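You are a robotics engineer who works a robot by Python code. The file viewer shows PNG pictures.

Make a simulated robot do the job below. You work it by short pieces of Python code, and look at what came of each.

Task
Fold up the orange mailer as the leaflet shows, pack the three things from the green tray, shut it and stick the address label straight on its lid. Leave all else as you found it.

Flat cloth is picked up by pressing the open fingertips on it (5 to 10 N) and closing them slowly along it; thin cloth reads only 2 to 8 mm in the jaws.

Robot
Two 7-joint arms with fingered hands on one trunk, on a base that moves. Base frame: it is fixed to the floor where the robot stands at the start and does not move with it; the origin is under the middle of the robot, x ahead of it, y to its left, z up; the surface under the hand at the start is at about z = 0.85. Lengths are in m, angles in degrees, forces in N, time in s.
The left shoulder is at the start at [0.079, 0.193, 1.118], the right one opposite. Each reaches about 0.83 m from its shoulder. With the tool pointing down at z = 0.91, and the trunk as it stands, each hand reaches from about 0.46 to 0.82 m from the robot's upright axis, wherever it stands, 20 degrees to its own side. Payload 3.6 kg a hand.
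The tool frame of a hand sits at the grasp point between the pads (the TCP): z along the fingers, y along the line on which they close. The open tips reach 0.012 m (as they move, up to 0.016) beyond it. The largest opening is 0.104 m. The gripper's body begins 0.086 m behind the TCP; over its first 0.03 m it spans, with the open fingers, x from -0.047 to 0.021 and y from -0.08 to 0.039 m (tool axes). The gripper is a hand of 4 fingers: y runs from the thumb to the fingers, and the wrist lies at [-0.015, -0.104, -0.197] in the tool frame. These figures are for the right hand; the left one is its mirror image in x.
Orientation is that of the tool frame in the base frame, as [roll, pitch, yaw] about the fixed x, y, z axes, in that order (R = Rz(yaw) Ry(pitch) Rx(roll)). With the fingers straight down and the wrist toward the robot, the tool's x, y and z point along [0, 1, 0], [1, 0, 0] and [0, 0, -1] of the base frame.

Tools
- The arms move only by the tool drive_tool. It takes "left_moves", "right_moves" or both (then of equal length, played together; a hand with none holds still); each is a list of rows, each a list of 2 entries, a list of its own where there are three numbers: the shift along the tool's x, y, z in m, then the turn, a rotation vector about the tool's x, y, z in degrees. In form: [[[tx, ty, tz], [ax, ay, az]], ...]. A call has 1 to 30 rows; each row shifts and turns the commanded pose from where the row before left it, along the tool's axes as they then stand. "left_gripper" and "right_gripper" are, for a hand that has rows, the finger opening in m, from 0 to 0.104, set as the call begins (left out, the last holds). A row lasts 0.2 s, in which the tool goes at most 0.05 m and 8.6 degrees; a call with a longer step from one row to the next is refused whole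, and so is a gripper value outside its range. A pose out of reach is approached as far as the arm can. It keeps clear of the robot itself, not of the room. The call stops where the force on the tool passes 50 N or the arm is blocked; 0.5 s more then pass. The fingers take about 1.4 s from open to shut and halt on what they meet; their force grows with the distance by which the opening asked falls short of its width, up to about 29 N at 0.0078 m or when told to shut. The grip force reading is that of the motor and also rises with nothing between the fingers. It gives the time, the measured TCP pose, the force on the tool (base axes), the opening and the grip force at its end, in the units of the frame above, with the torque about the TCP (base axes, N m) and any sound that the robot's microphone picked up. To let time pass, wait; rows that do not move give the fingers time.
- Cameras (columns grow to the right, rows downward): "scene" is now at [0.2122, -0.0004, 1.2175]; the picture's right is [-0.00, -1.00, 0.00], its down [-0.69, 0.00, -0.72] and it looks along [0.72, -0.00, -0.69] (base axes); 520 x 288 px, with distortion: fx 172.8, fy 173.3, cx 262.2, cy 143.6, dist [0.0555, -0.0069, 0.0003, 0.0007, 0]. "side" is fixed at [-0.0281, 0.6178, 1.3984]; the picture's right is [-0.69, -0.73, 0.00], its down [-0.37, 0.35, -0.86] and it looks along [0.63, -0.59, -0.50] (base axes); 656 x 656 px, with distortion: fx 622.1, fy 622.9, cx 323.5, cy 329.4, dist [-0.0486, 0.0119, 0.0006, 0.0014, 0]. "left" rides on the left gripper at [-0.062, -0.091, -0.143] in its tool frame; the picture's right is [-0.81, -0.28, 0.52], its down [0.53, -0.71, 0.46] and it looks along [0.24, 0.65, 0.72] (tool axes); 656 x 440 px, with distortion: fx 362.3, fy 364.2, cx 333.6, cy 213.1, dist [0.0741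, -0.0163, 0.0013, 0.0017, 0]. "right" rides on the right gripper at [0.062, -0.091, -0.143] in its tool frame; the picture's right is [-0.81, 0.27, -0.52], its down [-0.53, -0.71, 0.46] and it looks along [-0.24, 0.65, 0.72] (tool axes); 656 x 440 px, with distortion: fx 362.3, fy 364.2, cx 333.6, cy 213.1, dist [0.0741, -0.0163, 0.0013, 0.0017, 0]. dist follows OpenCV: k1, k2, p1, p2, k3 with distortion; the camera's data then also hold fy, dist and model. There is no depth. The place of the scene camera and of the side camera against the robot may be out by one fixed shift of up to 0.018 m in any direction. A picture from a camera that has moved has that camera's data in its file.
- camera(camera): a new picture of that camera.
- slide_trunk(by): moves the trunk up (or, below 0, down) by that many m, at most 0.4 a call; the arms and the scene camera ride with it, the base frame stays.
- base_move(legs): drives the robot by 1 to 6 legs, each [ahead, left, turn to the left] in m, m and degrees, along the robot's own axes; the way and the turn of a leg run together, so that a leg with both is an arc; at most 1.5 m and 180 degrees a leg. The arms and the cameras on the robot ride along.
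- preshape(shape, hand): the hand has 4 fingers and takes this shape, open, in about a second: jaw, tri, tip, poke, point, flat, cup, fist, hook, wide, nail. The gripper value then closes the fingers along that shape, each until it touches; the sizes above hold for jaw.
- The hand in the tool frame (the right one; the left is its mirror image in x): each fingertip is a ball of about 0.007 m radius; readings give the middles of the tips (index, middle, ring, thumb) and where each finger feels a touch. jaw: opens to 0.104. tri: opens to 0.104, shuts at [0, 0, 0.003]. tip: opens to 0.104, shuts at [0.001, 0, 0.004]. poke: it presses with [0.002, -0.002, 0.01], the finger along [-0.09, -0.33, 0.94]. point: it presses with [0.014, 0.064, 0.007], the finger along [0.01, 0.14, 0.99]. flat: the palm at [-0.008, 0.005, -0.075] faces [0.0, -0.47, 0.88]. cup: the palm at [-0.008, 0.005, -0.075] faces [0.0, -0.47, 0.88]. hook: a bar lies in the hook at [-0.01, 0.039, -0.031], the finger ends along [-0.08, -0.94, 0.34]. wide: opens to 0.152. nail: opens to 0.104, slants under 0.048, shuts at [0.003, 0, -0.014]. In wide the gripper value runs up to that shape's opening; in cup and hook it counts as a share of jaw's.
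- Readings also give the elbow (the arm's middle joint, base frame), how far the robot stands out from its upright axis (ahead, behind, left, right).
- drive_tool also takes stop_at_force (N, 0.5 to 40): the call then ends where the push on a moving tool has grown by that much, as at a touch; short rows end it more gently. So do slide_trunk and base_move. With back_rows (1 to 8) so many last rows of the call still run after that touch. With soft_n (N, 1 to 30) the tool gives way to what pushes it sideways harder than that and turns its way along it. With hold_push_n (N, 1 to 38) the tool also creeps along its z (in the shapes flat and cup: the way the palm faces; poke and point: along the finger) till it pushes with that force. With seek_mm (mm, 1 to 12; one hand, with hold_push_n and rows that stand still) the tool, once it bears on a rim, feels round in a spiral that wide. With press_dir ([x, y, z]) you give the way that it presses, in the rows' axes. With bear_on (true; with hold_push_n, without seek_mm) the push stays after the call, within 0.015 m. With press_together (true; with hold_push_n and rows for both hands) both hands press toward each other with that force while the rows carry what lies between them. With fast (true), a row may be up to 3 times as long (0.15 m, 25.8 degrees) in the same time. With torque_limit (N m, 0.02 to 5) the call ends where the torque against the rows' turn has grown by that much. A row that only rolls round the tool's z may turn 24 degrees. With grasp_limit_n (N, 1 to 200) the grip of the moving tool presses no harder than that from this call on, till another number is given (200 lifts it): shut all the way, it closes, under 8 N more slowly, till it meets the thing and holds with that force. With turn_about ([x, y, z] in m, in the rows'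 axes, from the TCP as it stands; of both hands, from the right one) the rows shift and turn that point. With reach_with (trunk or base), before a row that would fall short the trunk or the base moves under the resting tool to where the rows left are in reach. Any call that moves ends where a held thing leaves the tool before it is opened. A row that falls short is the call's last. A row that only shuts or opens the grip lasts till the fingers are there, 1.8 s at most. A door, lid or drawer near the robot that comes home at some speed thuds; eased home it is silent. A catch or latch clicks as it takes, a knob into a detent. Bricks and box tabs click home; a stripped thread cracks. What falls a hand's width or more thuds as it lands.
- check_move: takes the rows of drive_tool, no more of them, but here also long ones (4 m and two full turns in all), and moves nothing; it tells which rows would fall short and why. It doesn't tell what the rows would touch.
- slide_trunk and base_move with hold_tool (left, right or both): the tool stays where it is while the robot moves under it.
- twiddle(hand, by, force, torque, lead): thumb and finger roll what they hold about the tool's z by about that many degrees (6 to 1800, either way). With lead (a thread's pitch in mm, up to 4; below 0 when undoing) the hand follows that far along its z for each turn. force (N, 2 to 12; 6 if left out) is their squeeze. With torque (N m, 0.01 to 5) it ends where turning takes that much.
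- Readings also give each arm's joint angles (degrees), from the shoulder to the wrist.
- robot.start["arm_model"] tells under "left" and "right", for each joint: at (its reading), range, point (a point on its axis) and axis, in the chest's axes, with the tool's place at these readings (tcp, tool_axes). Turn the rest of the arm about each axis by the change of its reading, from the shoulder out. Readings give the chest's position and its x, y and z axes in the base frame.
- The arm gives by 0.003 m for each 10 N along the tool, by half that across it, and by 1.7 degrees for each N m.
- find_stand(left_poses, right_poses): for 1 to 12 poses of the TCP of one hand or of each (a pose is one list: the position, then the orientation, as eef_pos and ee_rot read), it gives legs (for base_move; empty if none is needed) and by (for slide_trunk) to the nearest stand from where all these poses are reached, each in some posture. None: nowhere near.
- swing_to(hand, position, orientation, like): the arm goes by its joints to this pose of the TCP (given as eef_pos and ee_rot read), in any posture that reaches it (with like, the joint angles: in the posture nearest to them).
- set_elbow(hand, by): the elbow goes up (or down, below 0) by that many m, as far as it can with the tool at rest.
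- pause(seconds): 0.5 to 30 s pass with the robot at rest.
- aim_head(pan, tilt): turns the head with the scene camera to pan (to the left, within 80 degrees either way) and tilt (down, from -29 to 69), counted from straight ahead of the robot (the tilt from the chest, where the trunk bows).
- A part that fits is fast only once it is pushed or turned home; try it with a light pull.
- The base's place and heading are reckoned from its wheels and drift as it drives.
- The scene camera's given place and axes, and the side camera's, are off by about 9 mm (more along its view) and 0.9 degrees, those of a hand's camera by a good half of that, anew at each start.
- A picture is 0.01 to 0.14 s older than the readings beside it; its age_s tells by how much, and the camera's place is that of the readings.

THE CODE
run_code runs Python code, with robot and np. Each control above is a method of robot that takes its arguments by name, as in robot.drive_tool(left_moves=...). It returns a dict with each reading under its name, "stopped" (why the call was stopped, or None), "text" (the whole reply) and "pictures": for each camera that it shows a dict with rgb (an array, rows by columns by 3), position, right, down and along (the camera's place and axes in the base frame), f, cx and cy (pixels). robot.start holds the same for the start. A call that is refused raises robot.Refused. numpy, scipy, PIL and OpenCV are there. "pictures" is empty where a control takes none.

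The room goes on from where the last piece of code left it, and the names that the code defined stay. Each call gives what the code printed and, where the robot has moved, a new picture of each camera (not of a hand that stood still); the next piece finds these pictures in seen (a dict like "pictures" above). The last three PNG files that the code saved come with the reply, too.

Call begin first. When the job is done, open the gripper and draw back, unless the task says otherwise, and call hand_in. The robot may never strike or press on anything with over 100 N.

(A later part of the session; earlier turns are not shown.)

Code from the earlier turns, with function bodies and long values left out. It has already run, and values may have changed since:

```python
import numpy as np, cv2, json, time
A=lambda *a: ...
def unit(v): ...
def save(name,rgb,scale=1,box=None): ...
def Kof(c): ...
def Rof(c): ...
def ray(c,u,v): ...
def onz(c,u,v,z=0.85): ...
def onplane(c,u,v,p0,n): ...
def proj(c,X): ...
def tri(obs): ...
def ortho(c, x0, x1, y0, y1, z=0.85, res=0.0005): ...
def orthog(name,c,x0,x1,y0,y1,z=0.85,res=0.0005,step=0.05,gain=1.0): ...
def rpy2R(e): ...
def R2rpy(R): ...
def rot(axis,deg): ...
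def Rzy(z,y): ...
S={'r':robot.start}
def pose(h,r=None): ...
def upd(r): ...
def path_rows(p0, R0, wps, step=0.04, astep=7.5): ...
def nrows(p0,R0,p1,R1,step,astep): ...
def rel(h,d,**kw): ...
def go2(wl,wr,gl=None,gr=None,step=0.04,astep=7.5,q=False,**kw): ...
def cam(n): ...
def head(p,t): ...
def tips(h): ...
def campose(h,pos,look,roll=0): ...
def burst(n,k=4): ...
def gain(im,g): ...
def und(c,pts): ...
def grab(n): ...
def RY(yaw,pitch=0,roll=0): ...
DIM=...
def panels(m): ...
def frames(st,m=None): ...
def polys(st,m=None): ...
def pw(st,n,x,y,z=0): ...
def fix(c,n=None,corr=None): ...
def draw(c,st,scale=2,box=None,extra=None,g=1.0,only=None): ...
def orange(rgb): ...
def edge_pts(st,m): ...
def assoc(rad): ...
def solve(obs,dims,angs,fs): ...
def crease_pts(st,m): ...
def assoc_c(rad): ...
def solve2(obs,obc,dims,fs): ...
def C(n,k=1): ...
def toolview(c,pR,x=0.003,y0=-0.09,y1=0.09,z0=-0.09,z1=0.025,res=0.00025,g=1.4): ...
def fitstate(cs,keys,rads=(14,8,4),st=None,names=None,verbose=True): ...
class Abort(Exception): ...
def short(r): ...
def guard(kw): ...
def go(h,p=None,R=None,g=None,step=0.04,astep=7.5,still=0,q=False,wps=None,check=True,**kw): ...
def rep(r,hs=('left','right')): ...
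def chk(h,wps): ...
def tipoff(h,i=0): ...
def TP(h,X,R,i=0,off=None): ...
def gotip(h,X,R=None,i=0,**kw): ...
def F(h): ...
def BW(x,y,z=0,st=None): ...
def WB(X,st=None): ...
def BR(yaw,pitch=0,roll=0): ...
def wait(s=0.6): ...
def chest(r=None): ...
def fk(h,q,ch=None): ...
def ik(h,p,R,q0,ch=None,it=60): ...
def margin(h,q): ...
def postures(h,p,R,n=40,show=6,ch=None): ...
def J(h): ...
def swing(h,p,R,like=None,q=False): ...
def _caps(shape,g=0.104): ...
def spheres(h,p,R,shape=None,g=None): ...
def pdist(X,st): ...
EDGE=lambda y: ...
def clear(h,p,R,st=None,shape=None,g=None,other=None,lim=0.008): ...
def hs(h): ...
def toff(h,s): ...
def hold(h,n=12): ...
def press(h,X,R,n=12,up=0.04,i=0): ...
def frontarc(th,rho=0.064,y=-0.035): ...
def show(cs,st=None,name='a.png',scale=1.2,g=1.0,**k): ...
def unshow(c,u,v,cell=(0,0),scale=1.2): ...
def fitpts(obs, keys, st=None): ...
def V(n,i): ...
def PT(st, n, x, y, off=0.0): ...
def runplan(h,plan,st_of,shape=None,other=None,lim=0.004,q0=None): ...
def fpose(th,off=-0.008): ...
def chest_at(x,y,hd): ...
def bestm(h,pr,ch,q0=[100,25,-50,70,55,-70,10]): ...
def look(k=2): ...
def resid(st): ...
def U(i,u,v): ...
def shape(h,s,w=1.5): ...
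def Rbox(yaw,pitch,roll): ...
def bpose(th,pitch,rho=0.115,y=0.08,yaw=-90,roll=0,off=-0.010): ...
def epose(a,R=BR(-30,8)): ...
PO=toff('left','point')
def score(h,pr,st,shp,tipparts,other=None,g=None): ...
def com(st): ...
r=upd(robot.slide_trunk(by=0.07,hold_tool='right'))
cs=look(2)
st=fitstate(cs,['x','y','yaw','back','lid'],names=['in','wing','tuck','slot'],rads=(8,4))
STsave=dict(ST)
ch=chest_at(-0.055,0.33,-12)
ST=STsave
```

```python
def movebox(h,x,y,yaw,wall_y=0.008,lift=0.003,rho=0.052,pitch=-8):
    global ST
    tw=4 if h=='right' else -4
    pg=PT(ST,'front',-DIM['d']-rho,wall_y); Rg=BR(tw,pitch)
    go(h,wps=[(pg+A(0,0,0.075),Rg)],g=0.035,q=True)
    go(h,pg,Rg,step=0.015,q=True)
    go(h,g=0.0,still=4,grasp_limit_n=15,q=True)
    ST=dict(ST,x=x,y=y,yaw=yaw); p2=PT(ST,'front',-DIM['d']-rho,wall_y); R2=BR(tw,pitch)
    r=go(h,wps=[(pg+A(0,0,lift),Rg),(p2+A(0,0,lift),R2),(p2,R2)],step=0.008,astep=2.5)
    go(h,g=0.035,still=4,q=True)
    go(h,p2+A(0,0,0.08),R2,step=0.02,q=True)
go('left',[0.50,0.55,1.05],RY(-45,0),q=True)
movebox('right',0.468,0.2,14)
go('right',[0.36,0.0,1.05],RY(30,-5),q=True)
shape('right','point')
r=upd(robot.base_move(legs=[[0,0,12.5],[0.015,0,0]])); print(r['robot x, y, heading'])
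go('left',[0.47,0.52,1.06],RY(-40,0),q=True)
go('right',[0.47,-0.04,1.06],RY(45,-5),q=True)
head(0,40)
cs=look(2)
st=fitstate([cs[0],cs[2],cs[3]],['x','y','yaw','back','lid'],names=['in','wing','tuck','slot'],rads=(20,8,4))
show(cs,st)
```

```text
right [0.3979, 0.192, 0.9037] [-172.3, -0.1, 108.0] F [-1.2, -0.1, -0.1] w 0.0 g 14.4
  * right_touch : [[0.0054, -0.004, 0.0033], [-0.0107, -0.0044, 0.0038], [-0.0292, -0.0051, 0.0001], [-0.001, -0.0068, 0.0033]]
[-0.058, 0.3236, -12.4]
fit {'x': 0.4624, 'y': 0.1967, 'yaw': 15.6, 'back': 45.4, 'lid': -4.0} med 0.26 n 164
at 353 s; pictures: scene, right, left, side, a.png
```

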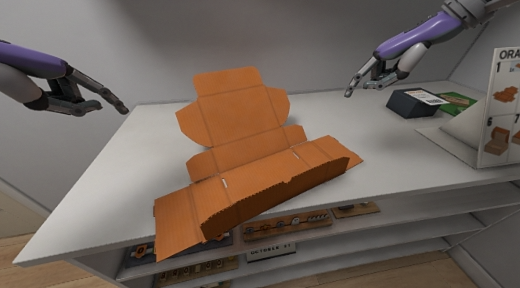

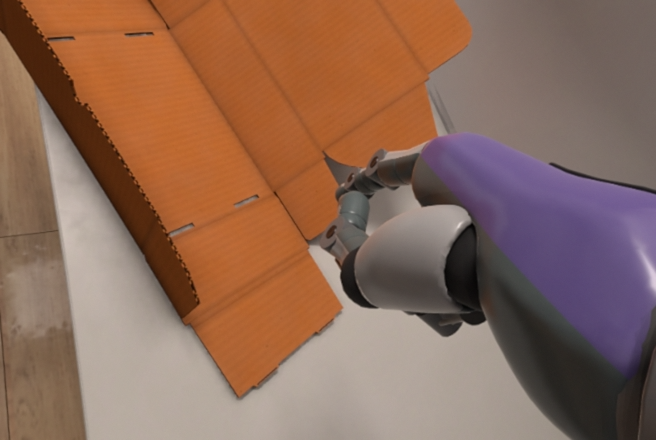

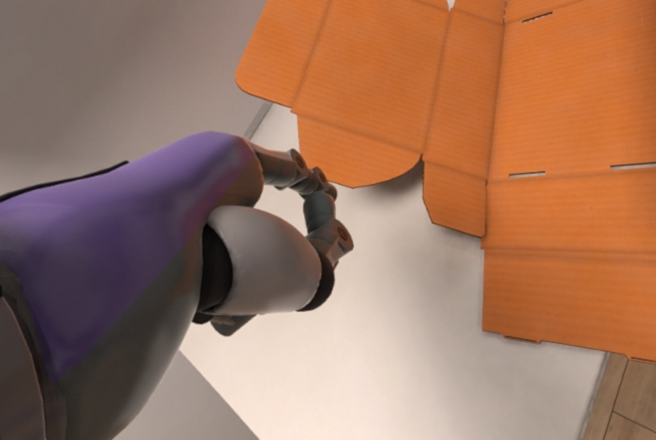

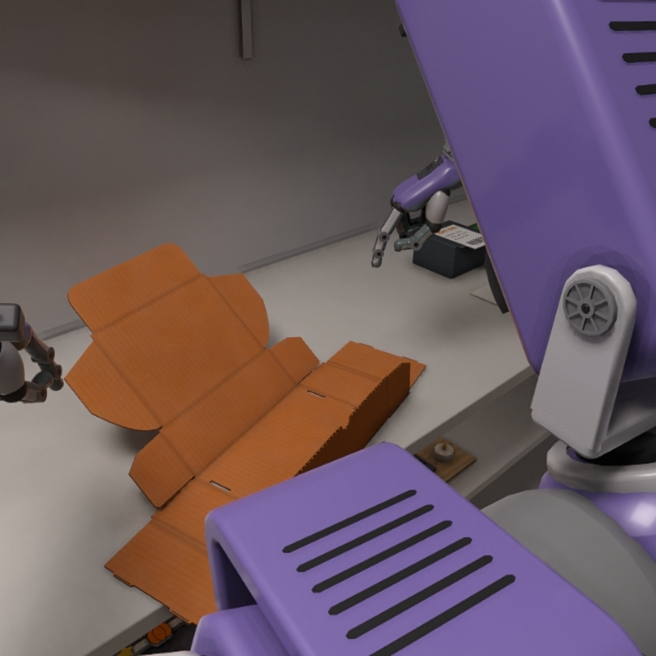

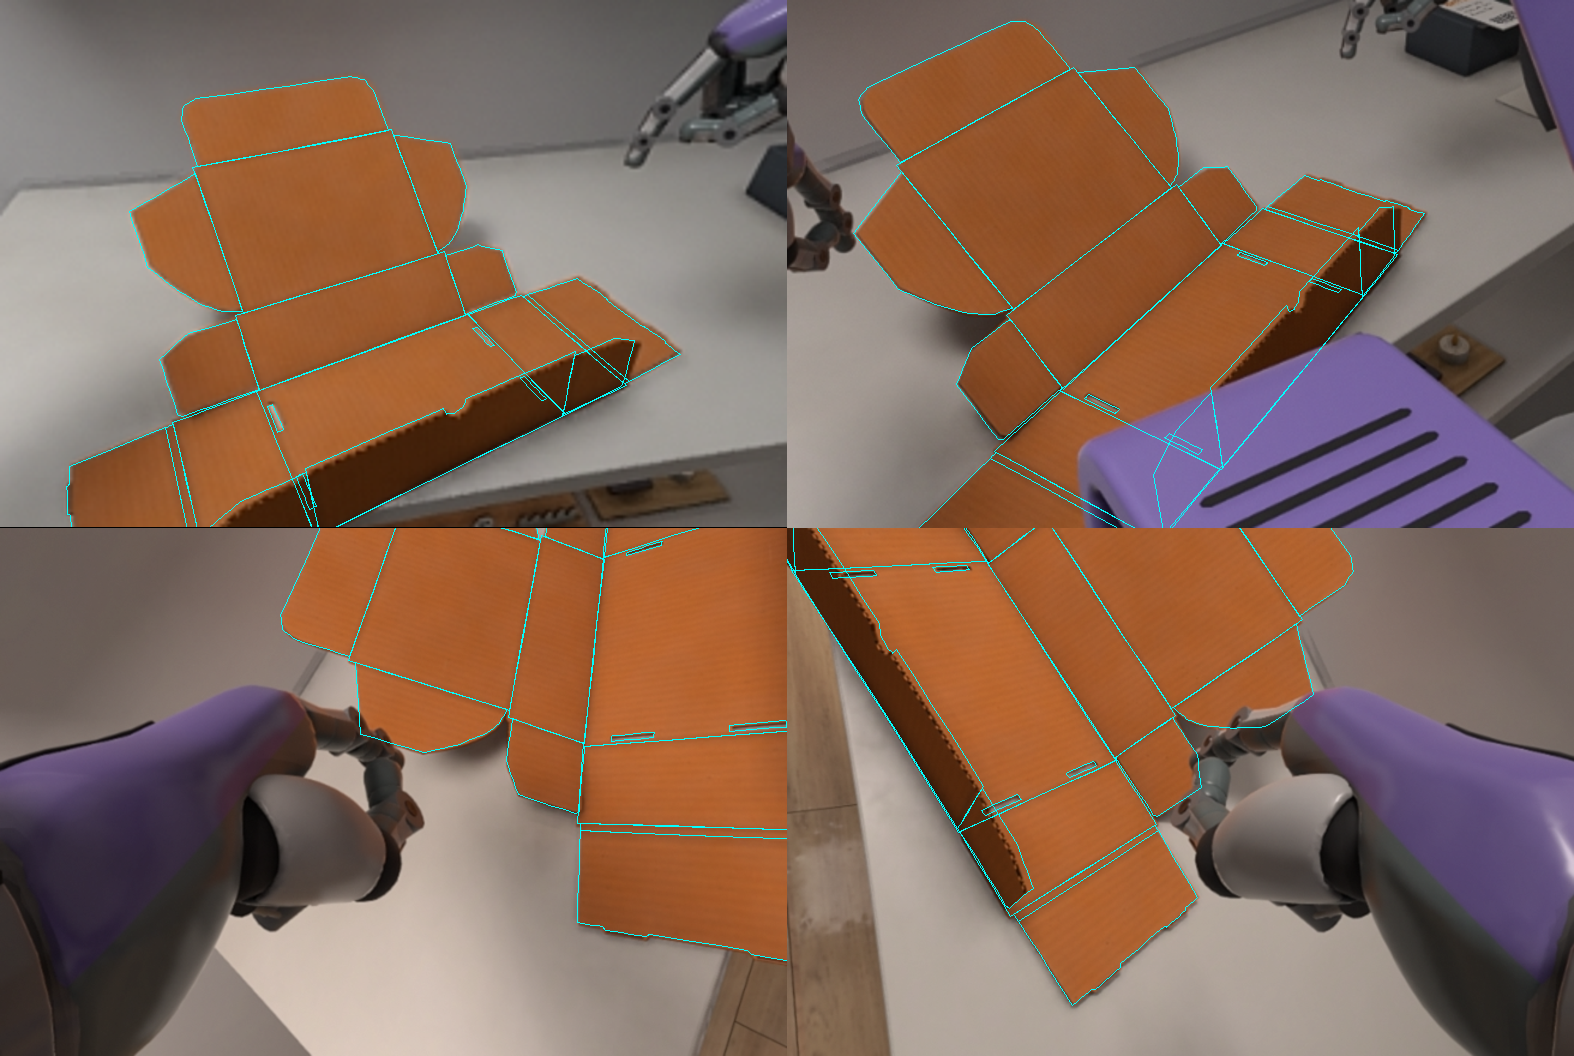

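```python
ST=st
Rh=BR(66,10); Xh=BW(-0.028,-0.155,0.0)
print(clear('right',*TP('right',Xh+A(0,0,0.007),Rh),dict(ST,back=140,lid=8),lim=0.012))
gotip('right',Xh+A(0,0,0.12),Rh,q=True)
press('right',Xh,Rh,22); hold('right',22)
print(WB(tips('right'))[0],J('right'))
def bpose(th,y=None,rho=0.105,off=-0.008):
    k=[45,60,90,140]; R=Rbox(np.interp(th,k,[-100,-103,-110,-105]),np.interp(th,k,[36,38,25,10]),np.interp(th,k,[-22,-22,-15,-15]))
    return TP('left',PT(dict(ST,back=th,lid=0),'back',DIM['d']+rho,np.interp(th,k,[0.095,0.09,0.075,0.07]) if y is None else y,off),R,off=PO)
oth=hs('right')
plan=[(45,bpose(34,0.24)),(45,bpose(34,0.17)),(45,bpose(34,0.13)),(45,bpose(34,0.095))]+[(t,bpose(t)) for t in(50,60,75,90,105,120,140)]
runplan('left',plan,lambda t:dict(ST,back=t,lid=-4 if t<50 else 0),other=oth,lim=0.005)
chk('left',[(plan[0][1][0]+A(0,0.03,0.06),plan[0][1][1])]+[p for t,p in plan])
```

```text
['sideR/index 10', 'sideR/itip -0', 'table/index 11', 'table/itip 1']
t 357.4 STOP: stopped in row 6 (right hand): the force on the tool changed by as much as was asked; the commanded pose now l
  right [0.4819, -0.0216, 0.8471] [169.6, 0.2, 171.5] F [-0.2, -0.6, 2.0] w 0.0001 g 0.1
  * right_touch : [[0.0135, 0.062, 0.0054], None, None, None]
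  right [0.4817, -0.0202, 0.8386] [167.1, 0.4, 171.4] F [-1.4, -4.5, 18.9] w 0.0001 g 0.2
  * left_mean force : [0.03, -0.09, 0.06]
  * right_mean force : [-0.58, -4.5, 13.74]
  * right_still pressing with : 22
  * right_touch : [[0.0146, 0.0661, 0.0002], None, None, None]
  right [0.4817, -0.0199, 0.8413] [166.4, 0.3, 171.4] F [-0.2, -2.0, 23.7] w 0.0001 g 0.1
  * left_mean force : [-0.06, 0.02, -0.28]
  * right_mean force : [-0.05, -3.79, 22.02]
  * right_still pressing with : 22
  * right_touch : [[0.0137, 0.064, 0.0023], None, None, None]
[-0.0266 -0.1507  0.006 ] [ 98.1  33.9 -53.8  40.5 111.2 -91.6 -92.8]
45 m1 FAIL 0.139 [0.31 0.68 1.1 ] []
45 m1 FAIL 0.140 [0.33 0.66 1.09] []
45 m1 FAIL 0.142 [0.34 0.64 1.09] []
45 m1 FAIL 0.143 [0.35 0.62 1.09] []
50 m1 FAIL 0.123 [0.34 0.64 1.09] ['lid/index 1', 'lid/itip 0', 'wingL/index 2', 'wingL/itip 3', 'wingL/palm -1', 'wingL/thtip -0', 'wingL/thumb 4']
60 m1 FAIL 0.124 [0.33 0.65 1.09] ['lid/index 2', 'lid/itip 0', 'wingL/index 5', 'wingL/thtip 2']
75 m1 FAIL 0.057 [0.33 0.65 1.09] ['lid/index 4', 'lid/itip 0']
90 m1  [0.33 0.65 1.09] ['lid/itip 0']
105 m5  [0.32 0.67 1.11] ['lid/itip 0']
120 m8  [0.32 0.68 1.12] ['lid/itip 0']
140 m13  [0.31 0.68 1.13] ['lid/itip 0']
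left hand would fall short: row 4, 5, 6, 7, 8, 9, 10, 11, 12, 13, 14 (row 4: joint 1, 5 at its end (1 is at the shoulder); short by 0.03 m and 10.0 degrees; another posture of the arm reaches the last pose; with reach_with the robot looks for a place from which the rows are in reach)
at 361 s; pictures: scene, right, side
```

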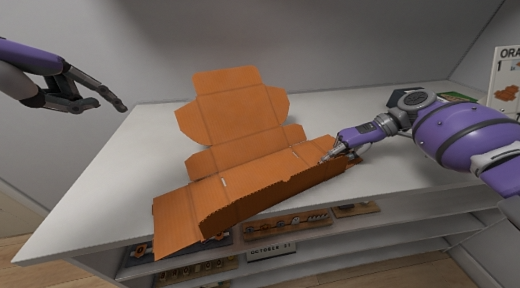

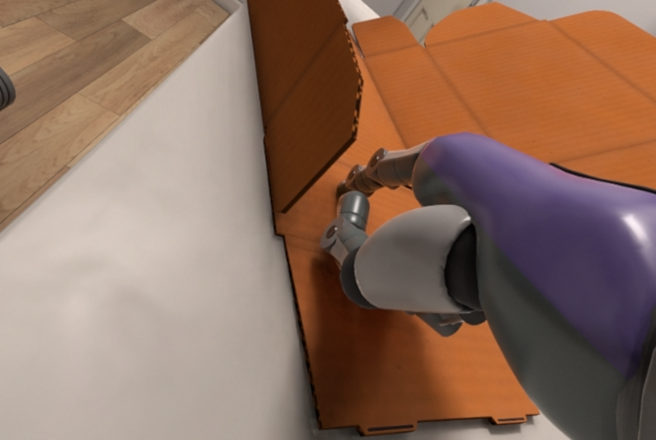

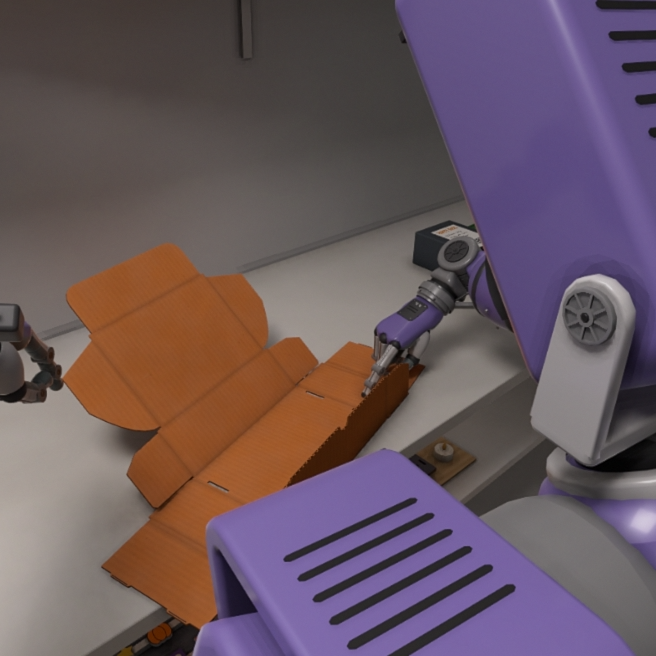

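```python
print(J('left'),S['r']['left_elbow'])
o=postures('left',*plan[0][1],show=6)
runplan('left',plan,lambda t:dict(ST,back=t,lid=-4 if t<50 else 0),other=oth,lim=-1,q0=o[0][1])
```

```text
[ 25.9 111.   18.5 114.4 112.6 -55.1   2.2] [0.1606, 0.7706, 1.2353]
18 [ 104.   45. -111.   22.   10.   97.   86.] [0.32 0.64 1.04]
16 [ 93.  44. -61.  22. -31.  99.  94.] [0.32 0.64 1.02]
12 [  88.   40.  -29.   23.  122. -103.  -81.] [0.32 0.64 1.  ]
9 [  87.   38.  -13.   22.  107. -106.  -80.] [0.32 0.63 1.  ]
7 [  86.   35.   -1.   22.   95. -108.  -80.] [0.32 0.63 1.  ]
6 [  86.   35.    2.   22.   92. -109.  -80.] [0.32 0.62 1.  ]
45 m17  [0.32 0.64 1.04] []
45 m28  [0.33 0.63 1.04] []
45 m28  [0.34 0.61 1.04] []
45 m25  [0.35 0.59 1.04] []
50 m36  [0.34 0.62 1.06] []
60 m36  [0.34 0.63 1.07] []
75 m33  [0.34 0.64 1.1 ] []
90 m30  [0.34 0.64 1.12] []
105 m26  [0.33 0.66 1.14] []
120 m22  [0.32 0.66 1.16] []
140 m17  [0.32 0.66 1.18] []
at 361 s; pictures: none, as the robot has not moved
```

```python
def bpose(th,y=None,rho=0.105,off=-0.008):
    k=[45,60,90,140]; R=Rbox(np.interp(th,k,[-97,-101,-108,-105]),np.interp(th,k,[35,37,25,10]),np.interp(th,k,[-16,-18,-15,-15]))
    return TP('left',PT(dict(ST,back=th,lid=0),'back',DIM['d']+rho,np.interp(th,k,[0.095,0.09,0.075,0.07]) if y is None else y,off),R,off=PO)
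plan=[(45,bpose(34,0.23)),(45,bpose(34,0.17)),(45,bpose(34,0.13)),(45,bpose(34,0.095))]+[(t,bpose(t)) for t in(50,60,75,90,105,120,140)]
r=upd(robot.set_elbow(hand='left',by=-0.2)); print(J('left'),r['left_elbow'])
runplan('left',plan,lambda t:dict(ST,back=t,lid=-4 if t<50 else 0),other=oth,lim=0.004)
if chk('left',[(plan[0][1][0]+A(-0.03,0.03,0.06),plan[0][1][1])]+[p for t,p in plan]):
    go('left',wps=[(plan[0][1][0]+A(-0.03,0.03,0.06),plan[0][1][1]),plan[0][1]],step=0.03); print(J('left'),S['r']['left_elbow'])
```

```text
[-53.6  99.8 113.3 114.1  97.  -78.3   8.5] [0.2029, 0.7761, 1.1305]
45 m1 FAIL 0.099 [0.3  0.7  1.09] []
45 m1 FAIL 0.102 [0.31 0.69 1.09] []
45 m1 FAIL 0.105 [0.32 0.67 1.08] []
45 m1 FAIL 0.107 [0.34 0.65 1.08] ['wingL/palm -1']
50 m1 FAIL 0.089 [0.33 0.66 1.08] ['lid/index -0', 'lid/itip 0', 'wingL/index -3', 'wingL/itip 2', 'wingL/palm -9', 'wingL/thtip -3', 'wingL/thumb 1']
60 m1 FAIL 0.094 [0.33 0.67 1.09] ['lid/index 2', 'lid/itip 0', 'wingL/index 3', 'wingL/thtip 0']
75 m1 FAIL 0.033 [0.33 0.66 1.08] ['lid/index 4', 'lid/itip 0', 'wingL/thtip 3']
90 m2  [0.33 0.66 1.09] ['lid/itip 0']
105 m6  [0.32 0.67 1.1 ] ['lid/itip 0']
120 m10  [0.32 0.68 1.11] ['lid/itip 0']
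140 m14  [0.32 0.68 1.13] ['lid/itip 0']
left hand would fall short: row 4, 5, 6, 7, 8, 9, 10, 11, 12 (row 4: joint 1, 5 at its end (1 is at the shoulder); short by 0.015 m and 5.0 degrees; another posture of the arm reaches the last pose; with reach_with the robot looks for a place from which the rows are in reach)
at 364 s; pictures: scene, right, side
```

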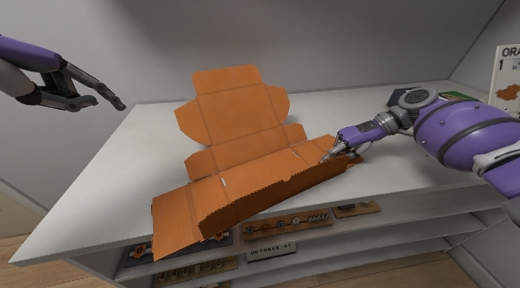

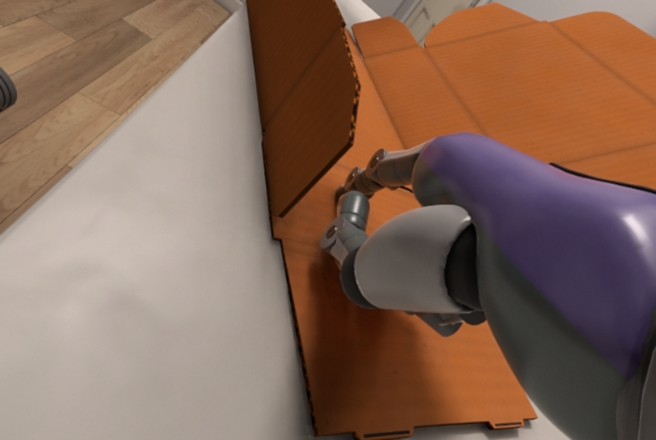

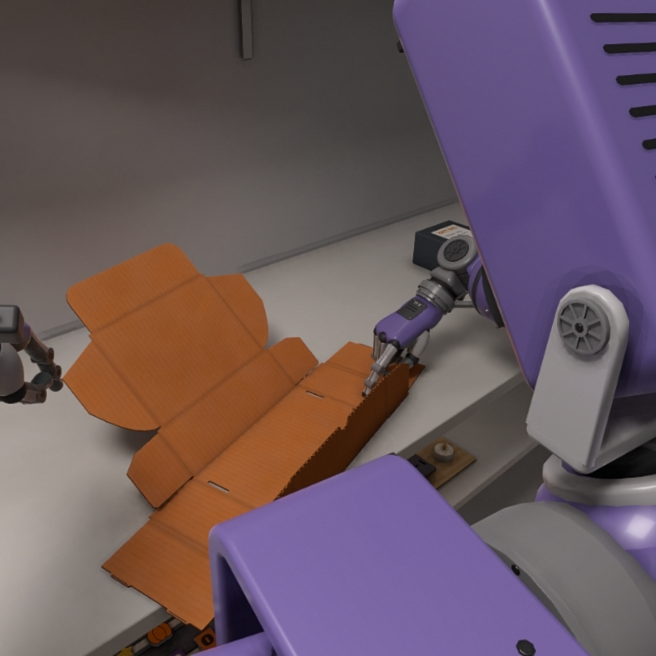

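```python
def safeswing(h,p,R,like,st=None,other=None,minc=0.03,do=True):
    q1,e=ik(h,A(p),R,like); assert e<1e-3,('no ik',e); worst=1; q0=J(h)
    for t in np.linspace(0,1,15):
        a=fk(h,q0*(1-t)+q1*t); X,r,nm=spheres(h,a[0],a[1]); pts=a[2]
        X=np.vstack([X,np.linspace(pts[3],pts[5],6)]); r=np.r_[r,[0.06]*6]
        d=np.min([v for v in pdist(X,st or ST).values()],0)-r; d=np.minimum(d,np.hypot(np.maximum(EDGE(X[:,1])-X[:,0],0),np.maximum(X[:,2]-0.85,0))-r); worst=min(worst,d.min())
    print('swing to',q1.round(),'min clearance',round(worst,3))
    if worst<minc: raise Abort('swing too close')
    if do: return swing(h,p,R,q1)
safeswing('left',[0.48,0.56,1.10],RY(-45,10),[75,55,-35,100,90,-75,-10])
if chk('left',[(plan[0][1][0]+A(-0.03,0.03,0.06),plan[0][1][1])]+[p for t,p in plan]):
    go('left',wps=[(plan[0][1][0]+A(-0.03,0.03,0.06),plan[0][1][1]),plan[0][1]],step=0.03); print(J('left'),S['r']['left_elbow'])
print(WB(tips('right'))[0])
cs=look(1); st=fitstate([cs[0],cs[2]],['x','y','yaw','back','lid'],names=['in','wing','tuck','slot'],rads=(8,4)); show(cs,st)
```

```text
swing to [ 86.  78. -15. 106. 100. -83.  -6.] min clearance 0.139
  left [0.4796, 0.5608, 1.1005] [170.1, 0.2, 45.2] F [0.2, -0.7, 0.3] w 0.0001 g 0.0
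  * right_still pressing with : 22
  * right_touch : [[0.0143, 0.0644, 0.0037], None, None, None]
   J [ 83.2  76.6 -12.  106.2  98.8 -84.1  -5.7] elbow [0.2024, 0.7734, 1.0895]
every row is in reach
  left [0.5577, 0.5137, 0.8634] [142.9, 15.4, 8.0] F [-0.6, 0.8, -0.2] w 0.0001 g 0.1
  * right_still pressing with : 22
  * right_touch : [[0.015, 0.0624, 0.0042], None, None, None]
[ 76.6  43.4 -16.1  45.4 116.4 -94.2 -73.8] [0.2886, 0.6622, 0.9664]
[-0.0245 -0.151   0.0045]
fit {'x': 0.4637, 'y': 0.1983, 'yaw': 15.4, 'back': 43.3, 'lid': -0.6} med 0.23 n 120
at 371 s; pictures: scene, left, side, a.png
```

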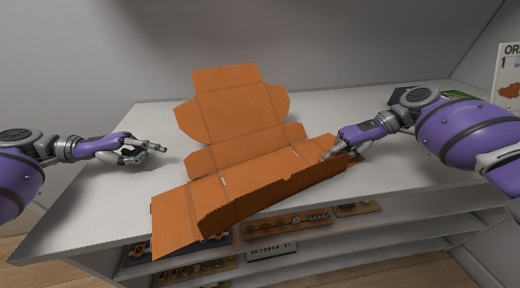

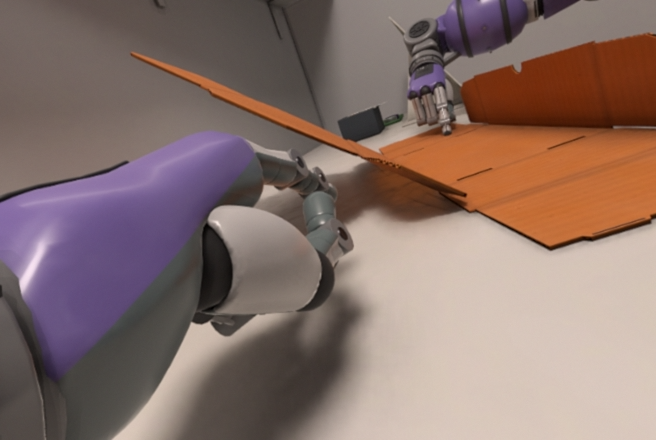

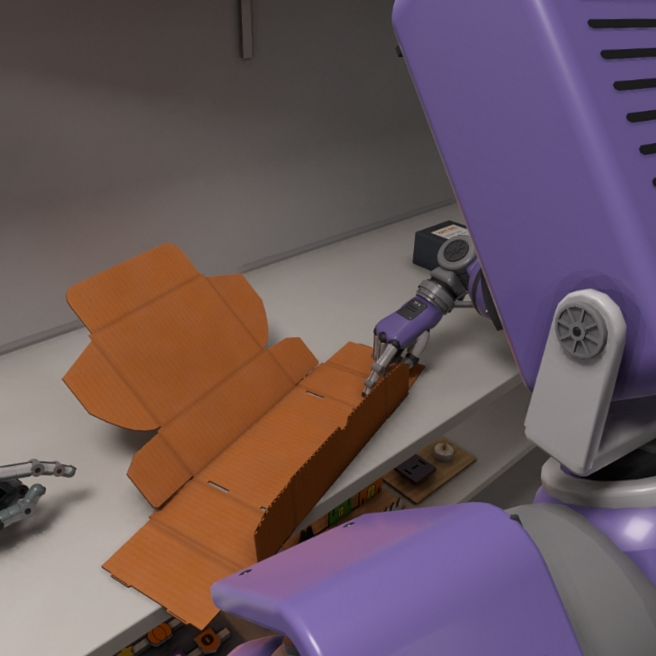

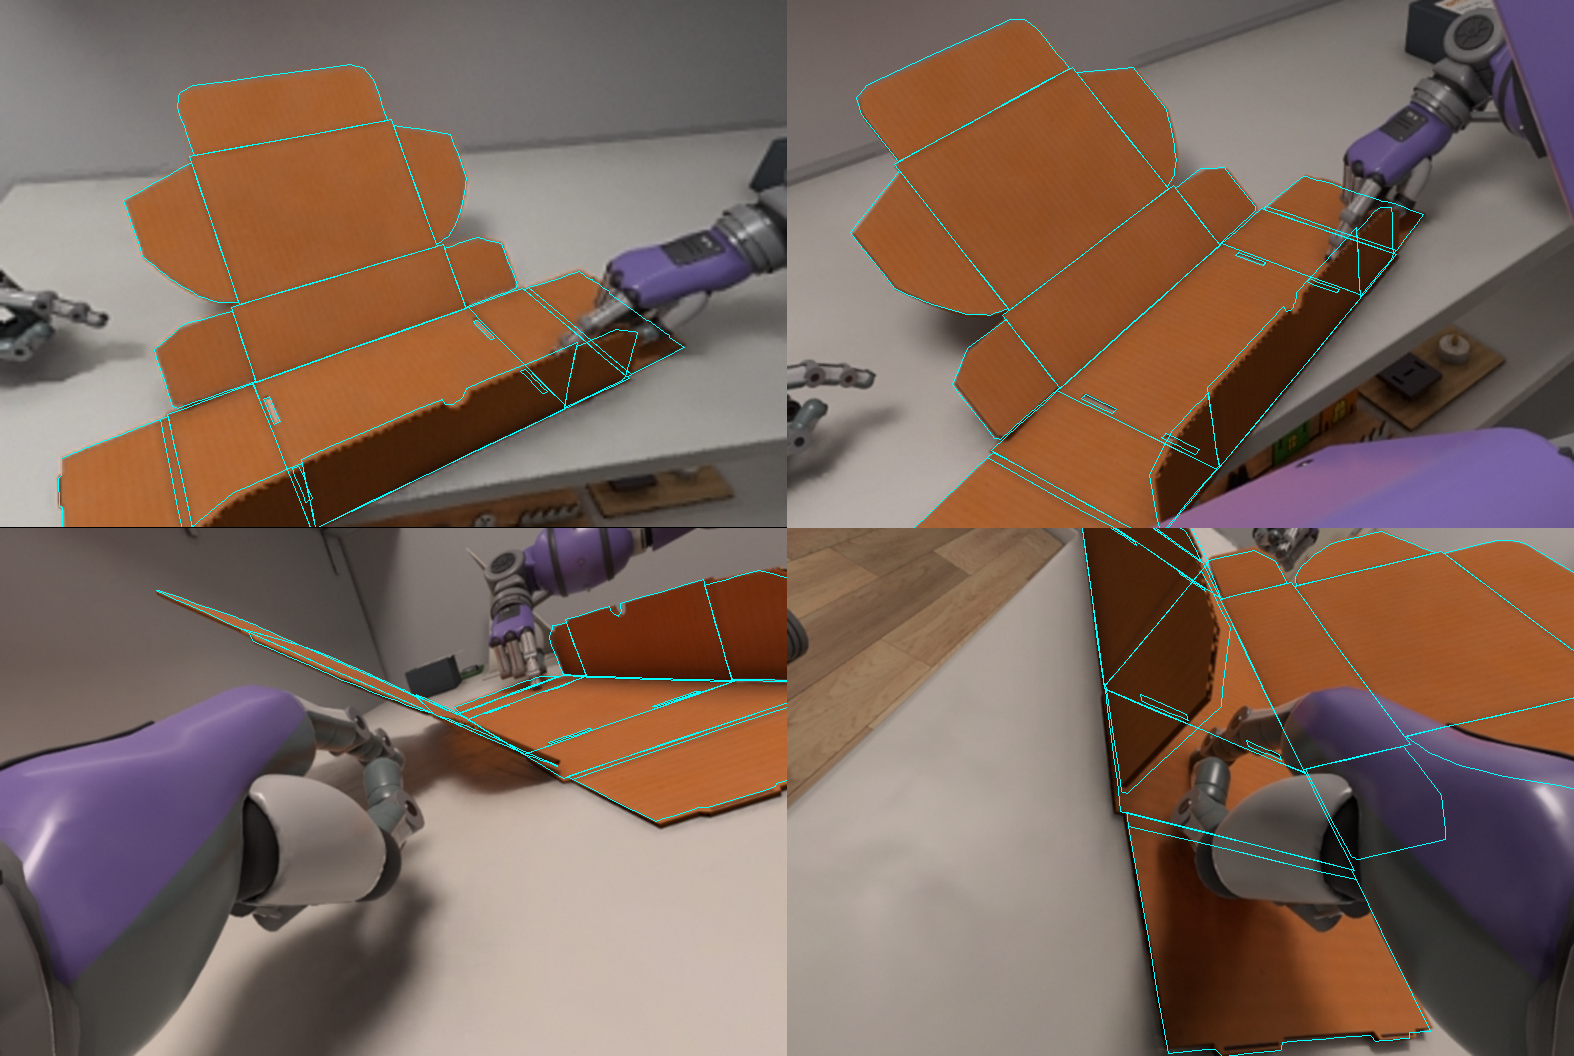

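```python
ST=dict(st,beL=8)
go('left',wps=[bpose(34,0.17),bpose(34,0.13),bpose(34,0.095)],step=0.015,q=True)
prev=34
for t in(50,60,75,90,105):
    r=go('left',wps=[bpose((prev+t)/2),bpose(t)],step=0.008,astep=3,still=3,q=True); prev=t
    print(t,r.get('left_mean force'),r.get('right_mean force'),r.get('left_touch'))
    if np.linalg.norm(r['left_mean force'])>6: break
cs=look(1); st=fitstate([cs[0],cs[1]],['x','y','yaw','back','lid'],st=dict(ST,back=prev-2,lid=5),names=['in','wing','tuck','slot'],rads=(16,8,4)); show(cs,st)
```

```text
50 [-0.1, 0.06, -0.23] [0.72, -0.74, 21.99] None
60 [0.43, 0.23, -0.61] [0.21, -0.84, 22.77] [[-0.0211, 0.0621, -0.0178], None, None, None]
75 [1.26, 0.53, -0.16] [-0.07, -0.94, 22.3] [[-0.019, 0.0665, 0.0046], None, None, None]
90 [1.88, 1.15, -0.32] [-0.01, -0.91, 22.82] [[-0.0191, 0.0675, 0.0059], None, None, None]
105 [1.52, 0.51, 0.44] [0.27, -1.03, 22.14] [[-0.0179, 0.0689, 0.0051], None, None, None]
fit {'x': 0.4625, 'y': 0.1976, 'yaw': 15.6, 'back': 104.9, 'lid': 2.1} med 0.27 n 113
at 382 s; pictures: scene, right, left, side, a.png
```

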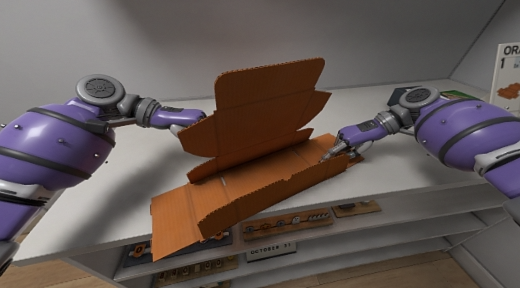

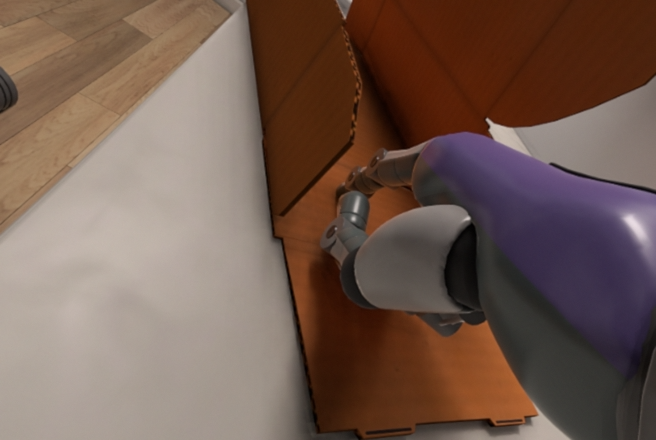

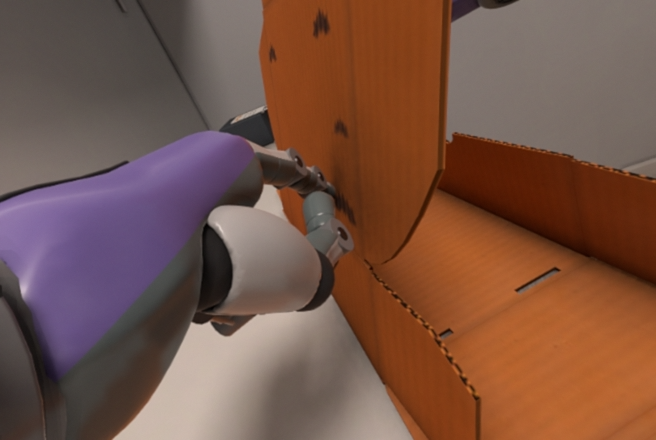

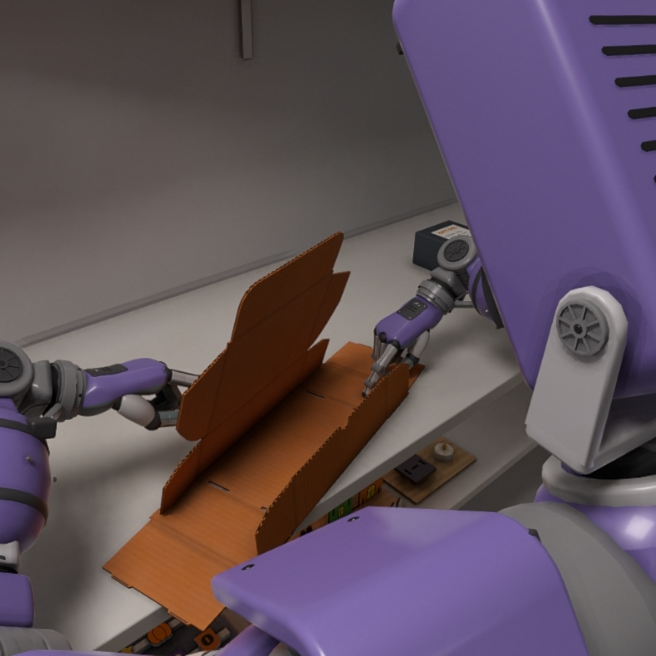

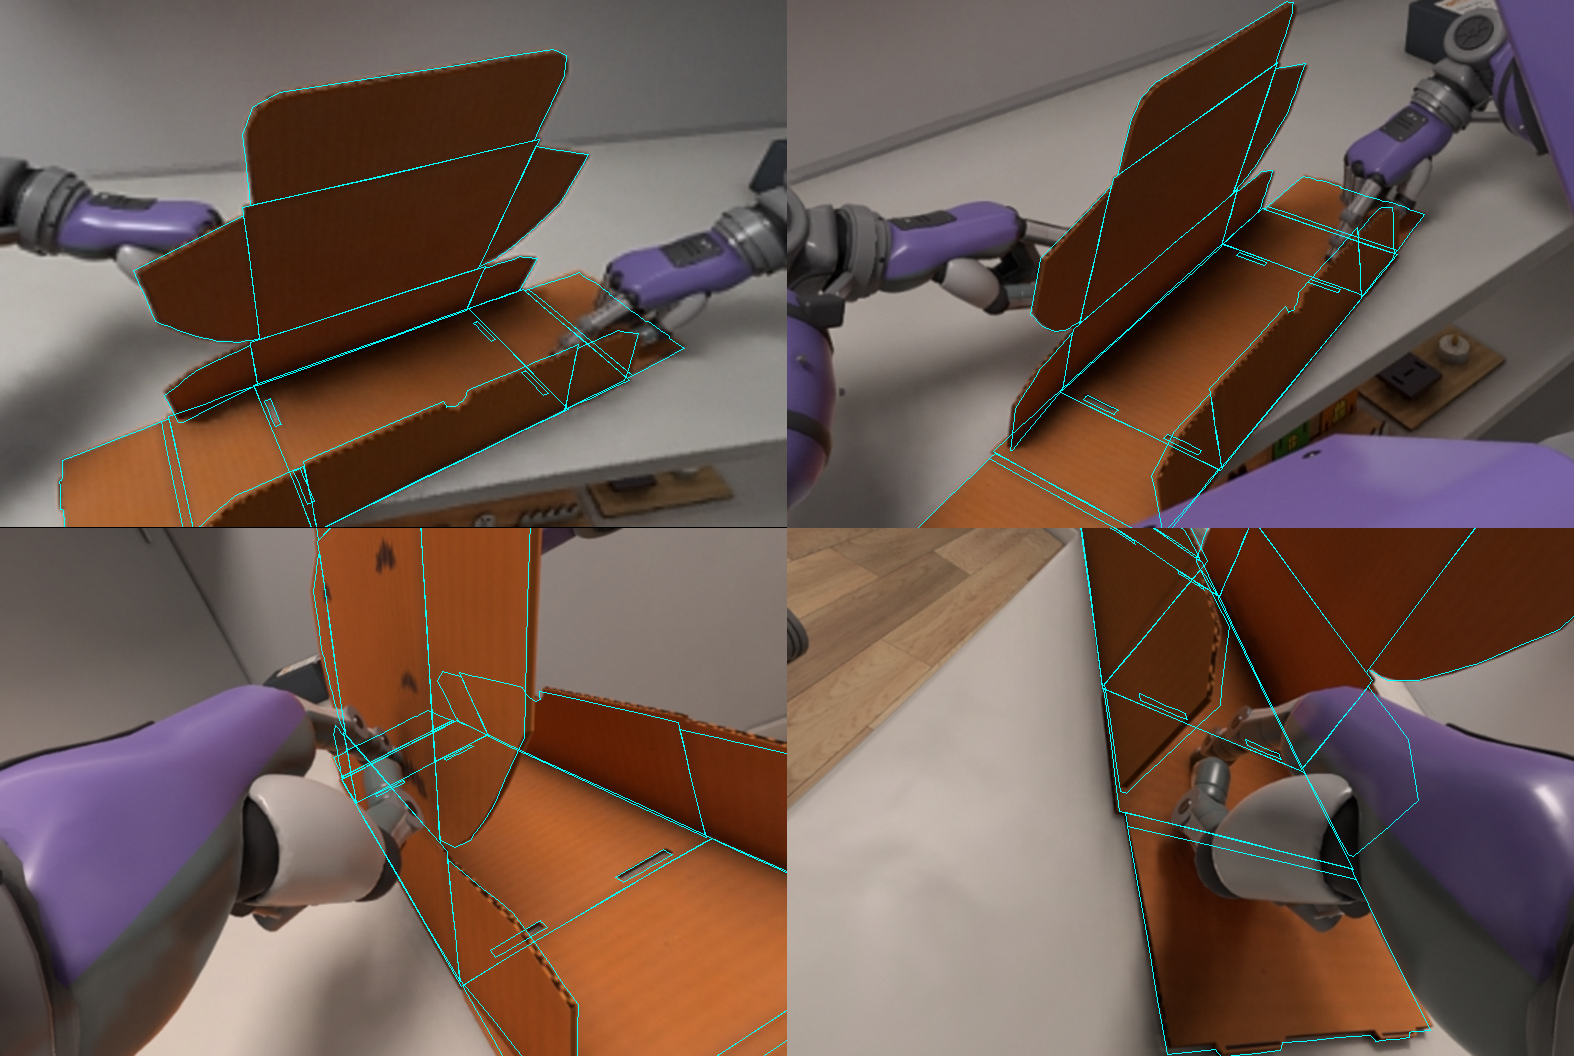

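```python
for t in(113,121,129,137):
    r=go('left',wps=[bpose((prev+t)/2),bpose(t)],step=0.008,astep=3,still=3,q=True); prev=t
    print(t,r.get('left_mean force'),r.get('right_mean force'),r.get('left_touch'))
    if np.linalg.norm(r['left_mean force'])>5.5: break
cs=look(1); st=fitstate([cs[0],cs[1]],['x','y','yaw','back','lid'],st=dict(ST,back=prev-2,lid=5),names=['in','wing','tuck','be'],rads=(16,8,4)); show(cs,st)
```

```text
113 [1.6, -0.37, 0.73] [0.17, -0.21, 22.57] [[-0.0195, 0.0686, 0.0046], None, None, None]
121 [1.56, -0.14, 1.75] [-0.51, -0.25, 23.01] [[-0.0185, 0.0679, 0.0052], None, None, None]
129 [1.56, 0.61, 0.58] [0.24, -0.25, 22.44] [[-0.0181, 0.0665, 0.0047], None, None, None]
137 [1.57, 0.66, 1.34] [-0.12, -0.62, 22.88] [[-0.018, 0.0679, 0.0052], None, None, None]
fit {'x': 0.4627, 'y': 0.1979, 'yaw': 15.7, 'back': 134.5, 'lid': 4.3} med 0.37 n 112
at 388 s; pictures: scene, left, side, a.png
```

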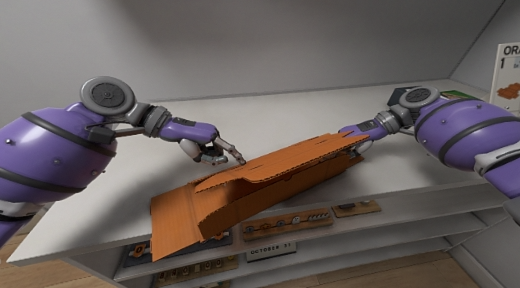

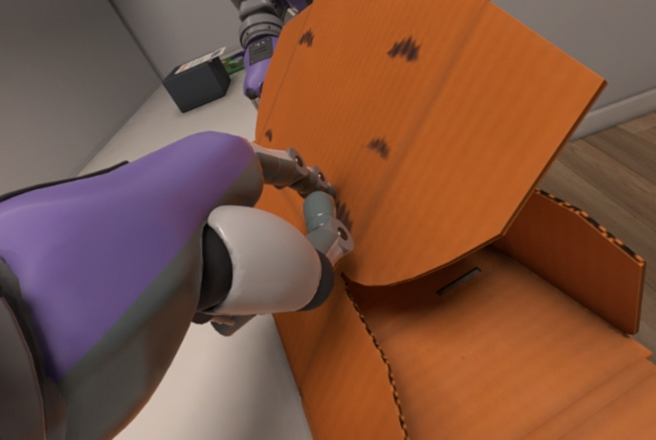

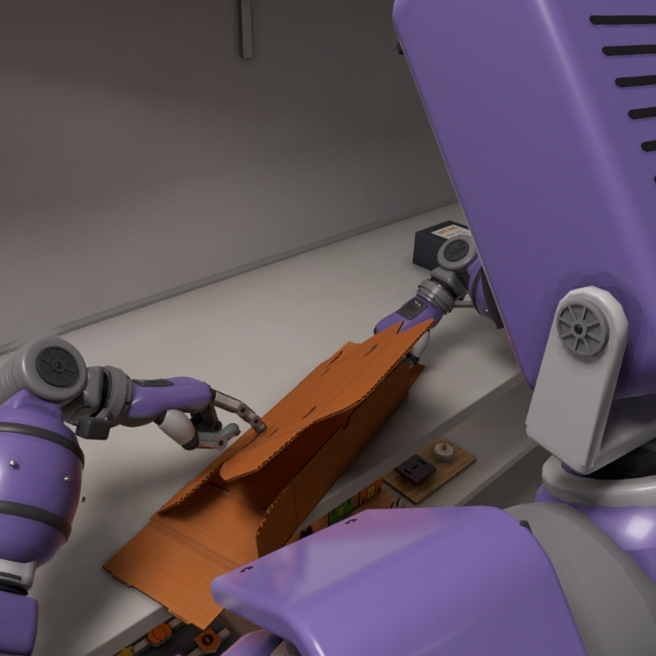

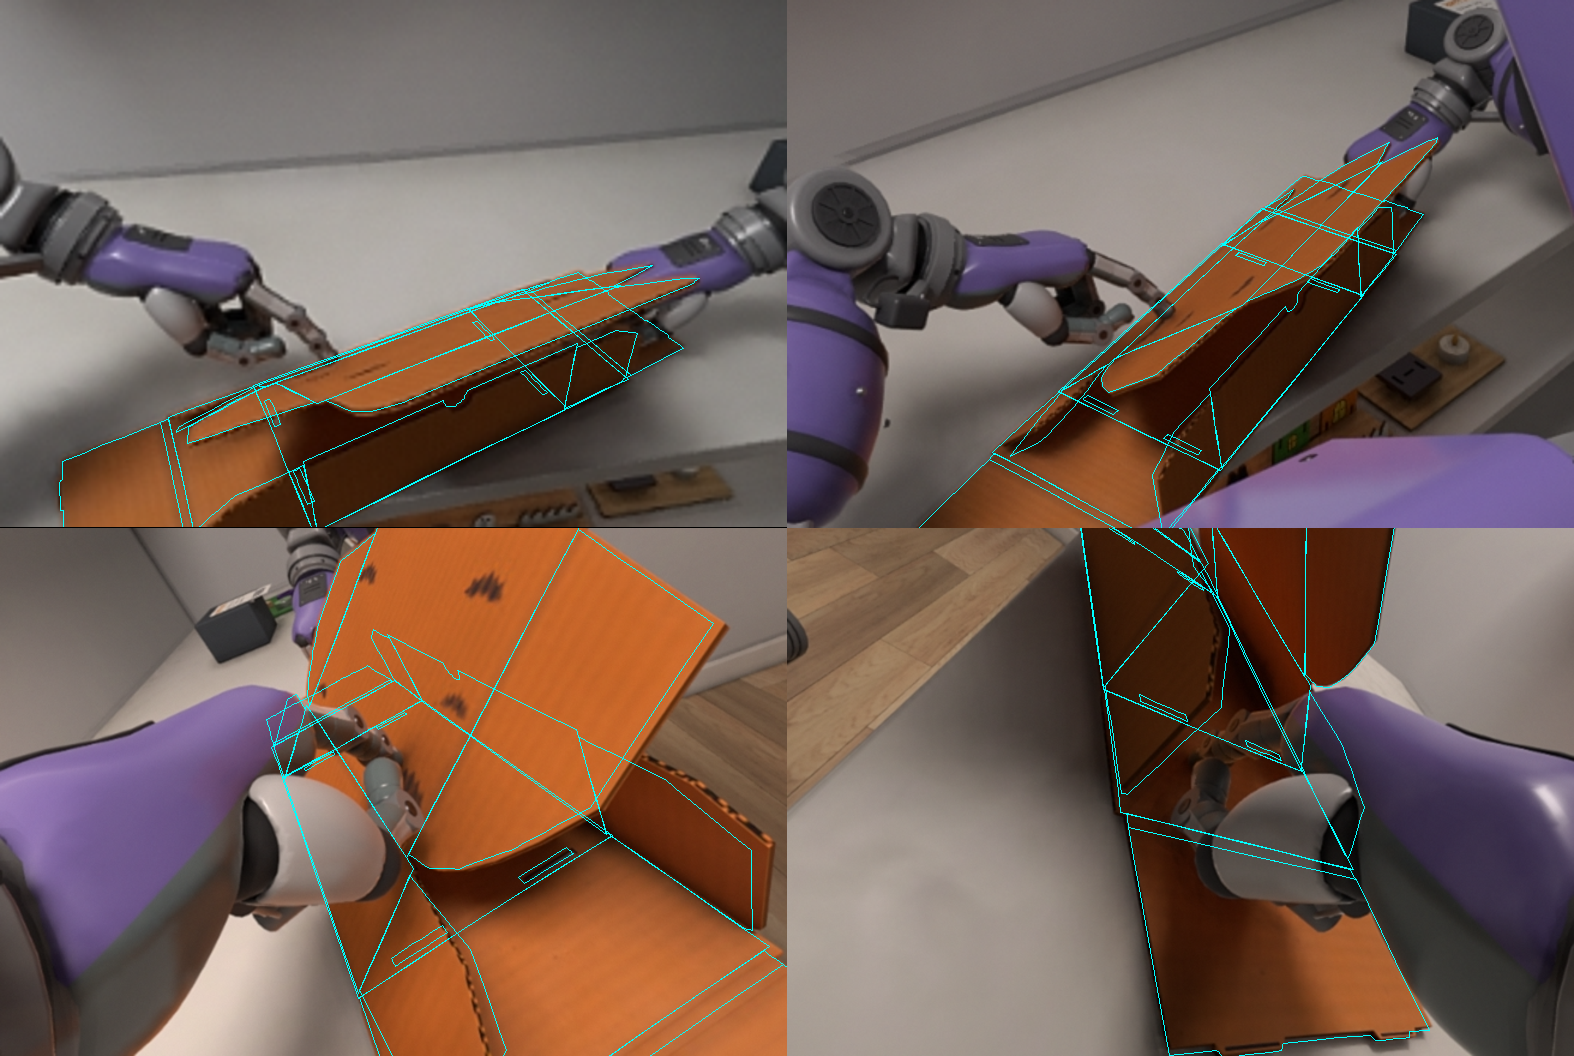

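```python
go('left',wps=[bpose(t) for t in(128,120,112,104,96,88,82)],step=0.008,astep=3,q=True)
go('left',wps=[bpose(80,0.22)],step=0.02,q=True)
go('left',[0.47,0.52,1.04],RY(-40,0),q=True)
wait(2)
cs=look(2); st=fitstate([cs[0],cs[1],cs[2]],['x','y','yaw','back','lid'],st=dict(ST,back=93,lid=2,beL=0),names=['in','wing','tuck','be'],rads=(16,8,4)); show(cs,st)
```

```text
fit {'x': 0.4626, 'y': 0.1982, 'yaw': 15.8, 'back': 102.2, 'lid': -1.3} med 0.47 n 154
at 398 s; pictures: scene, right, left, side, a.png
```

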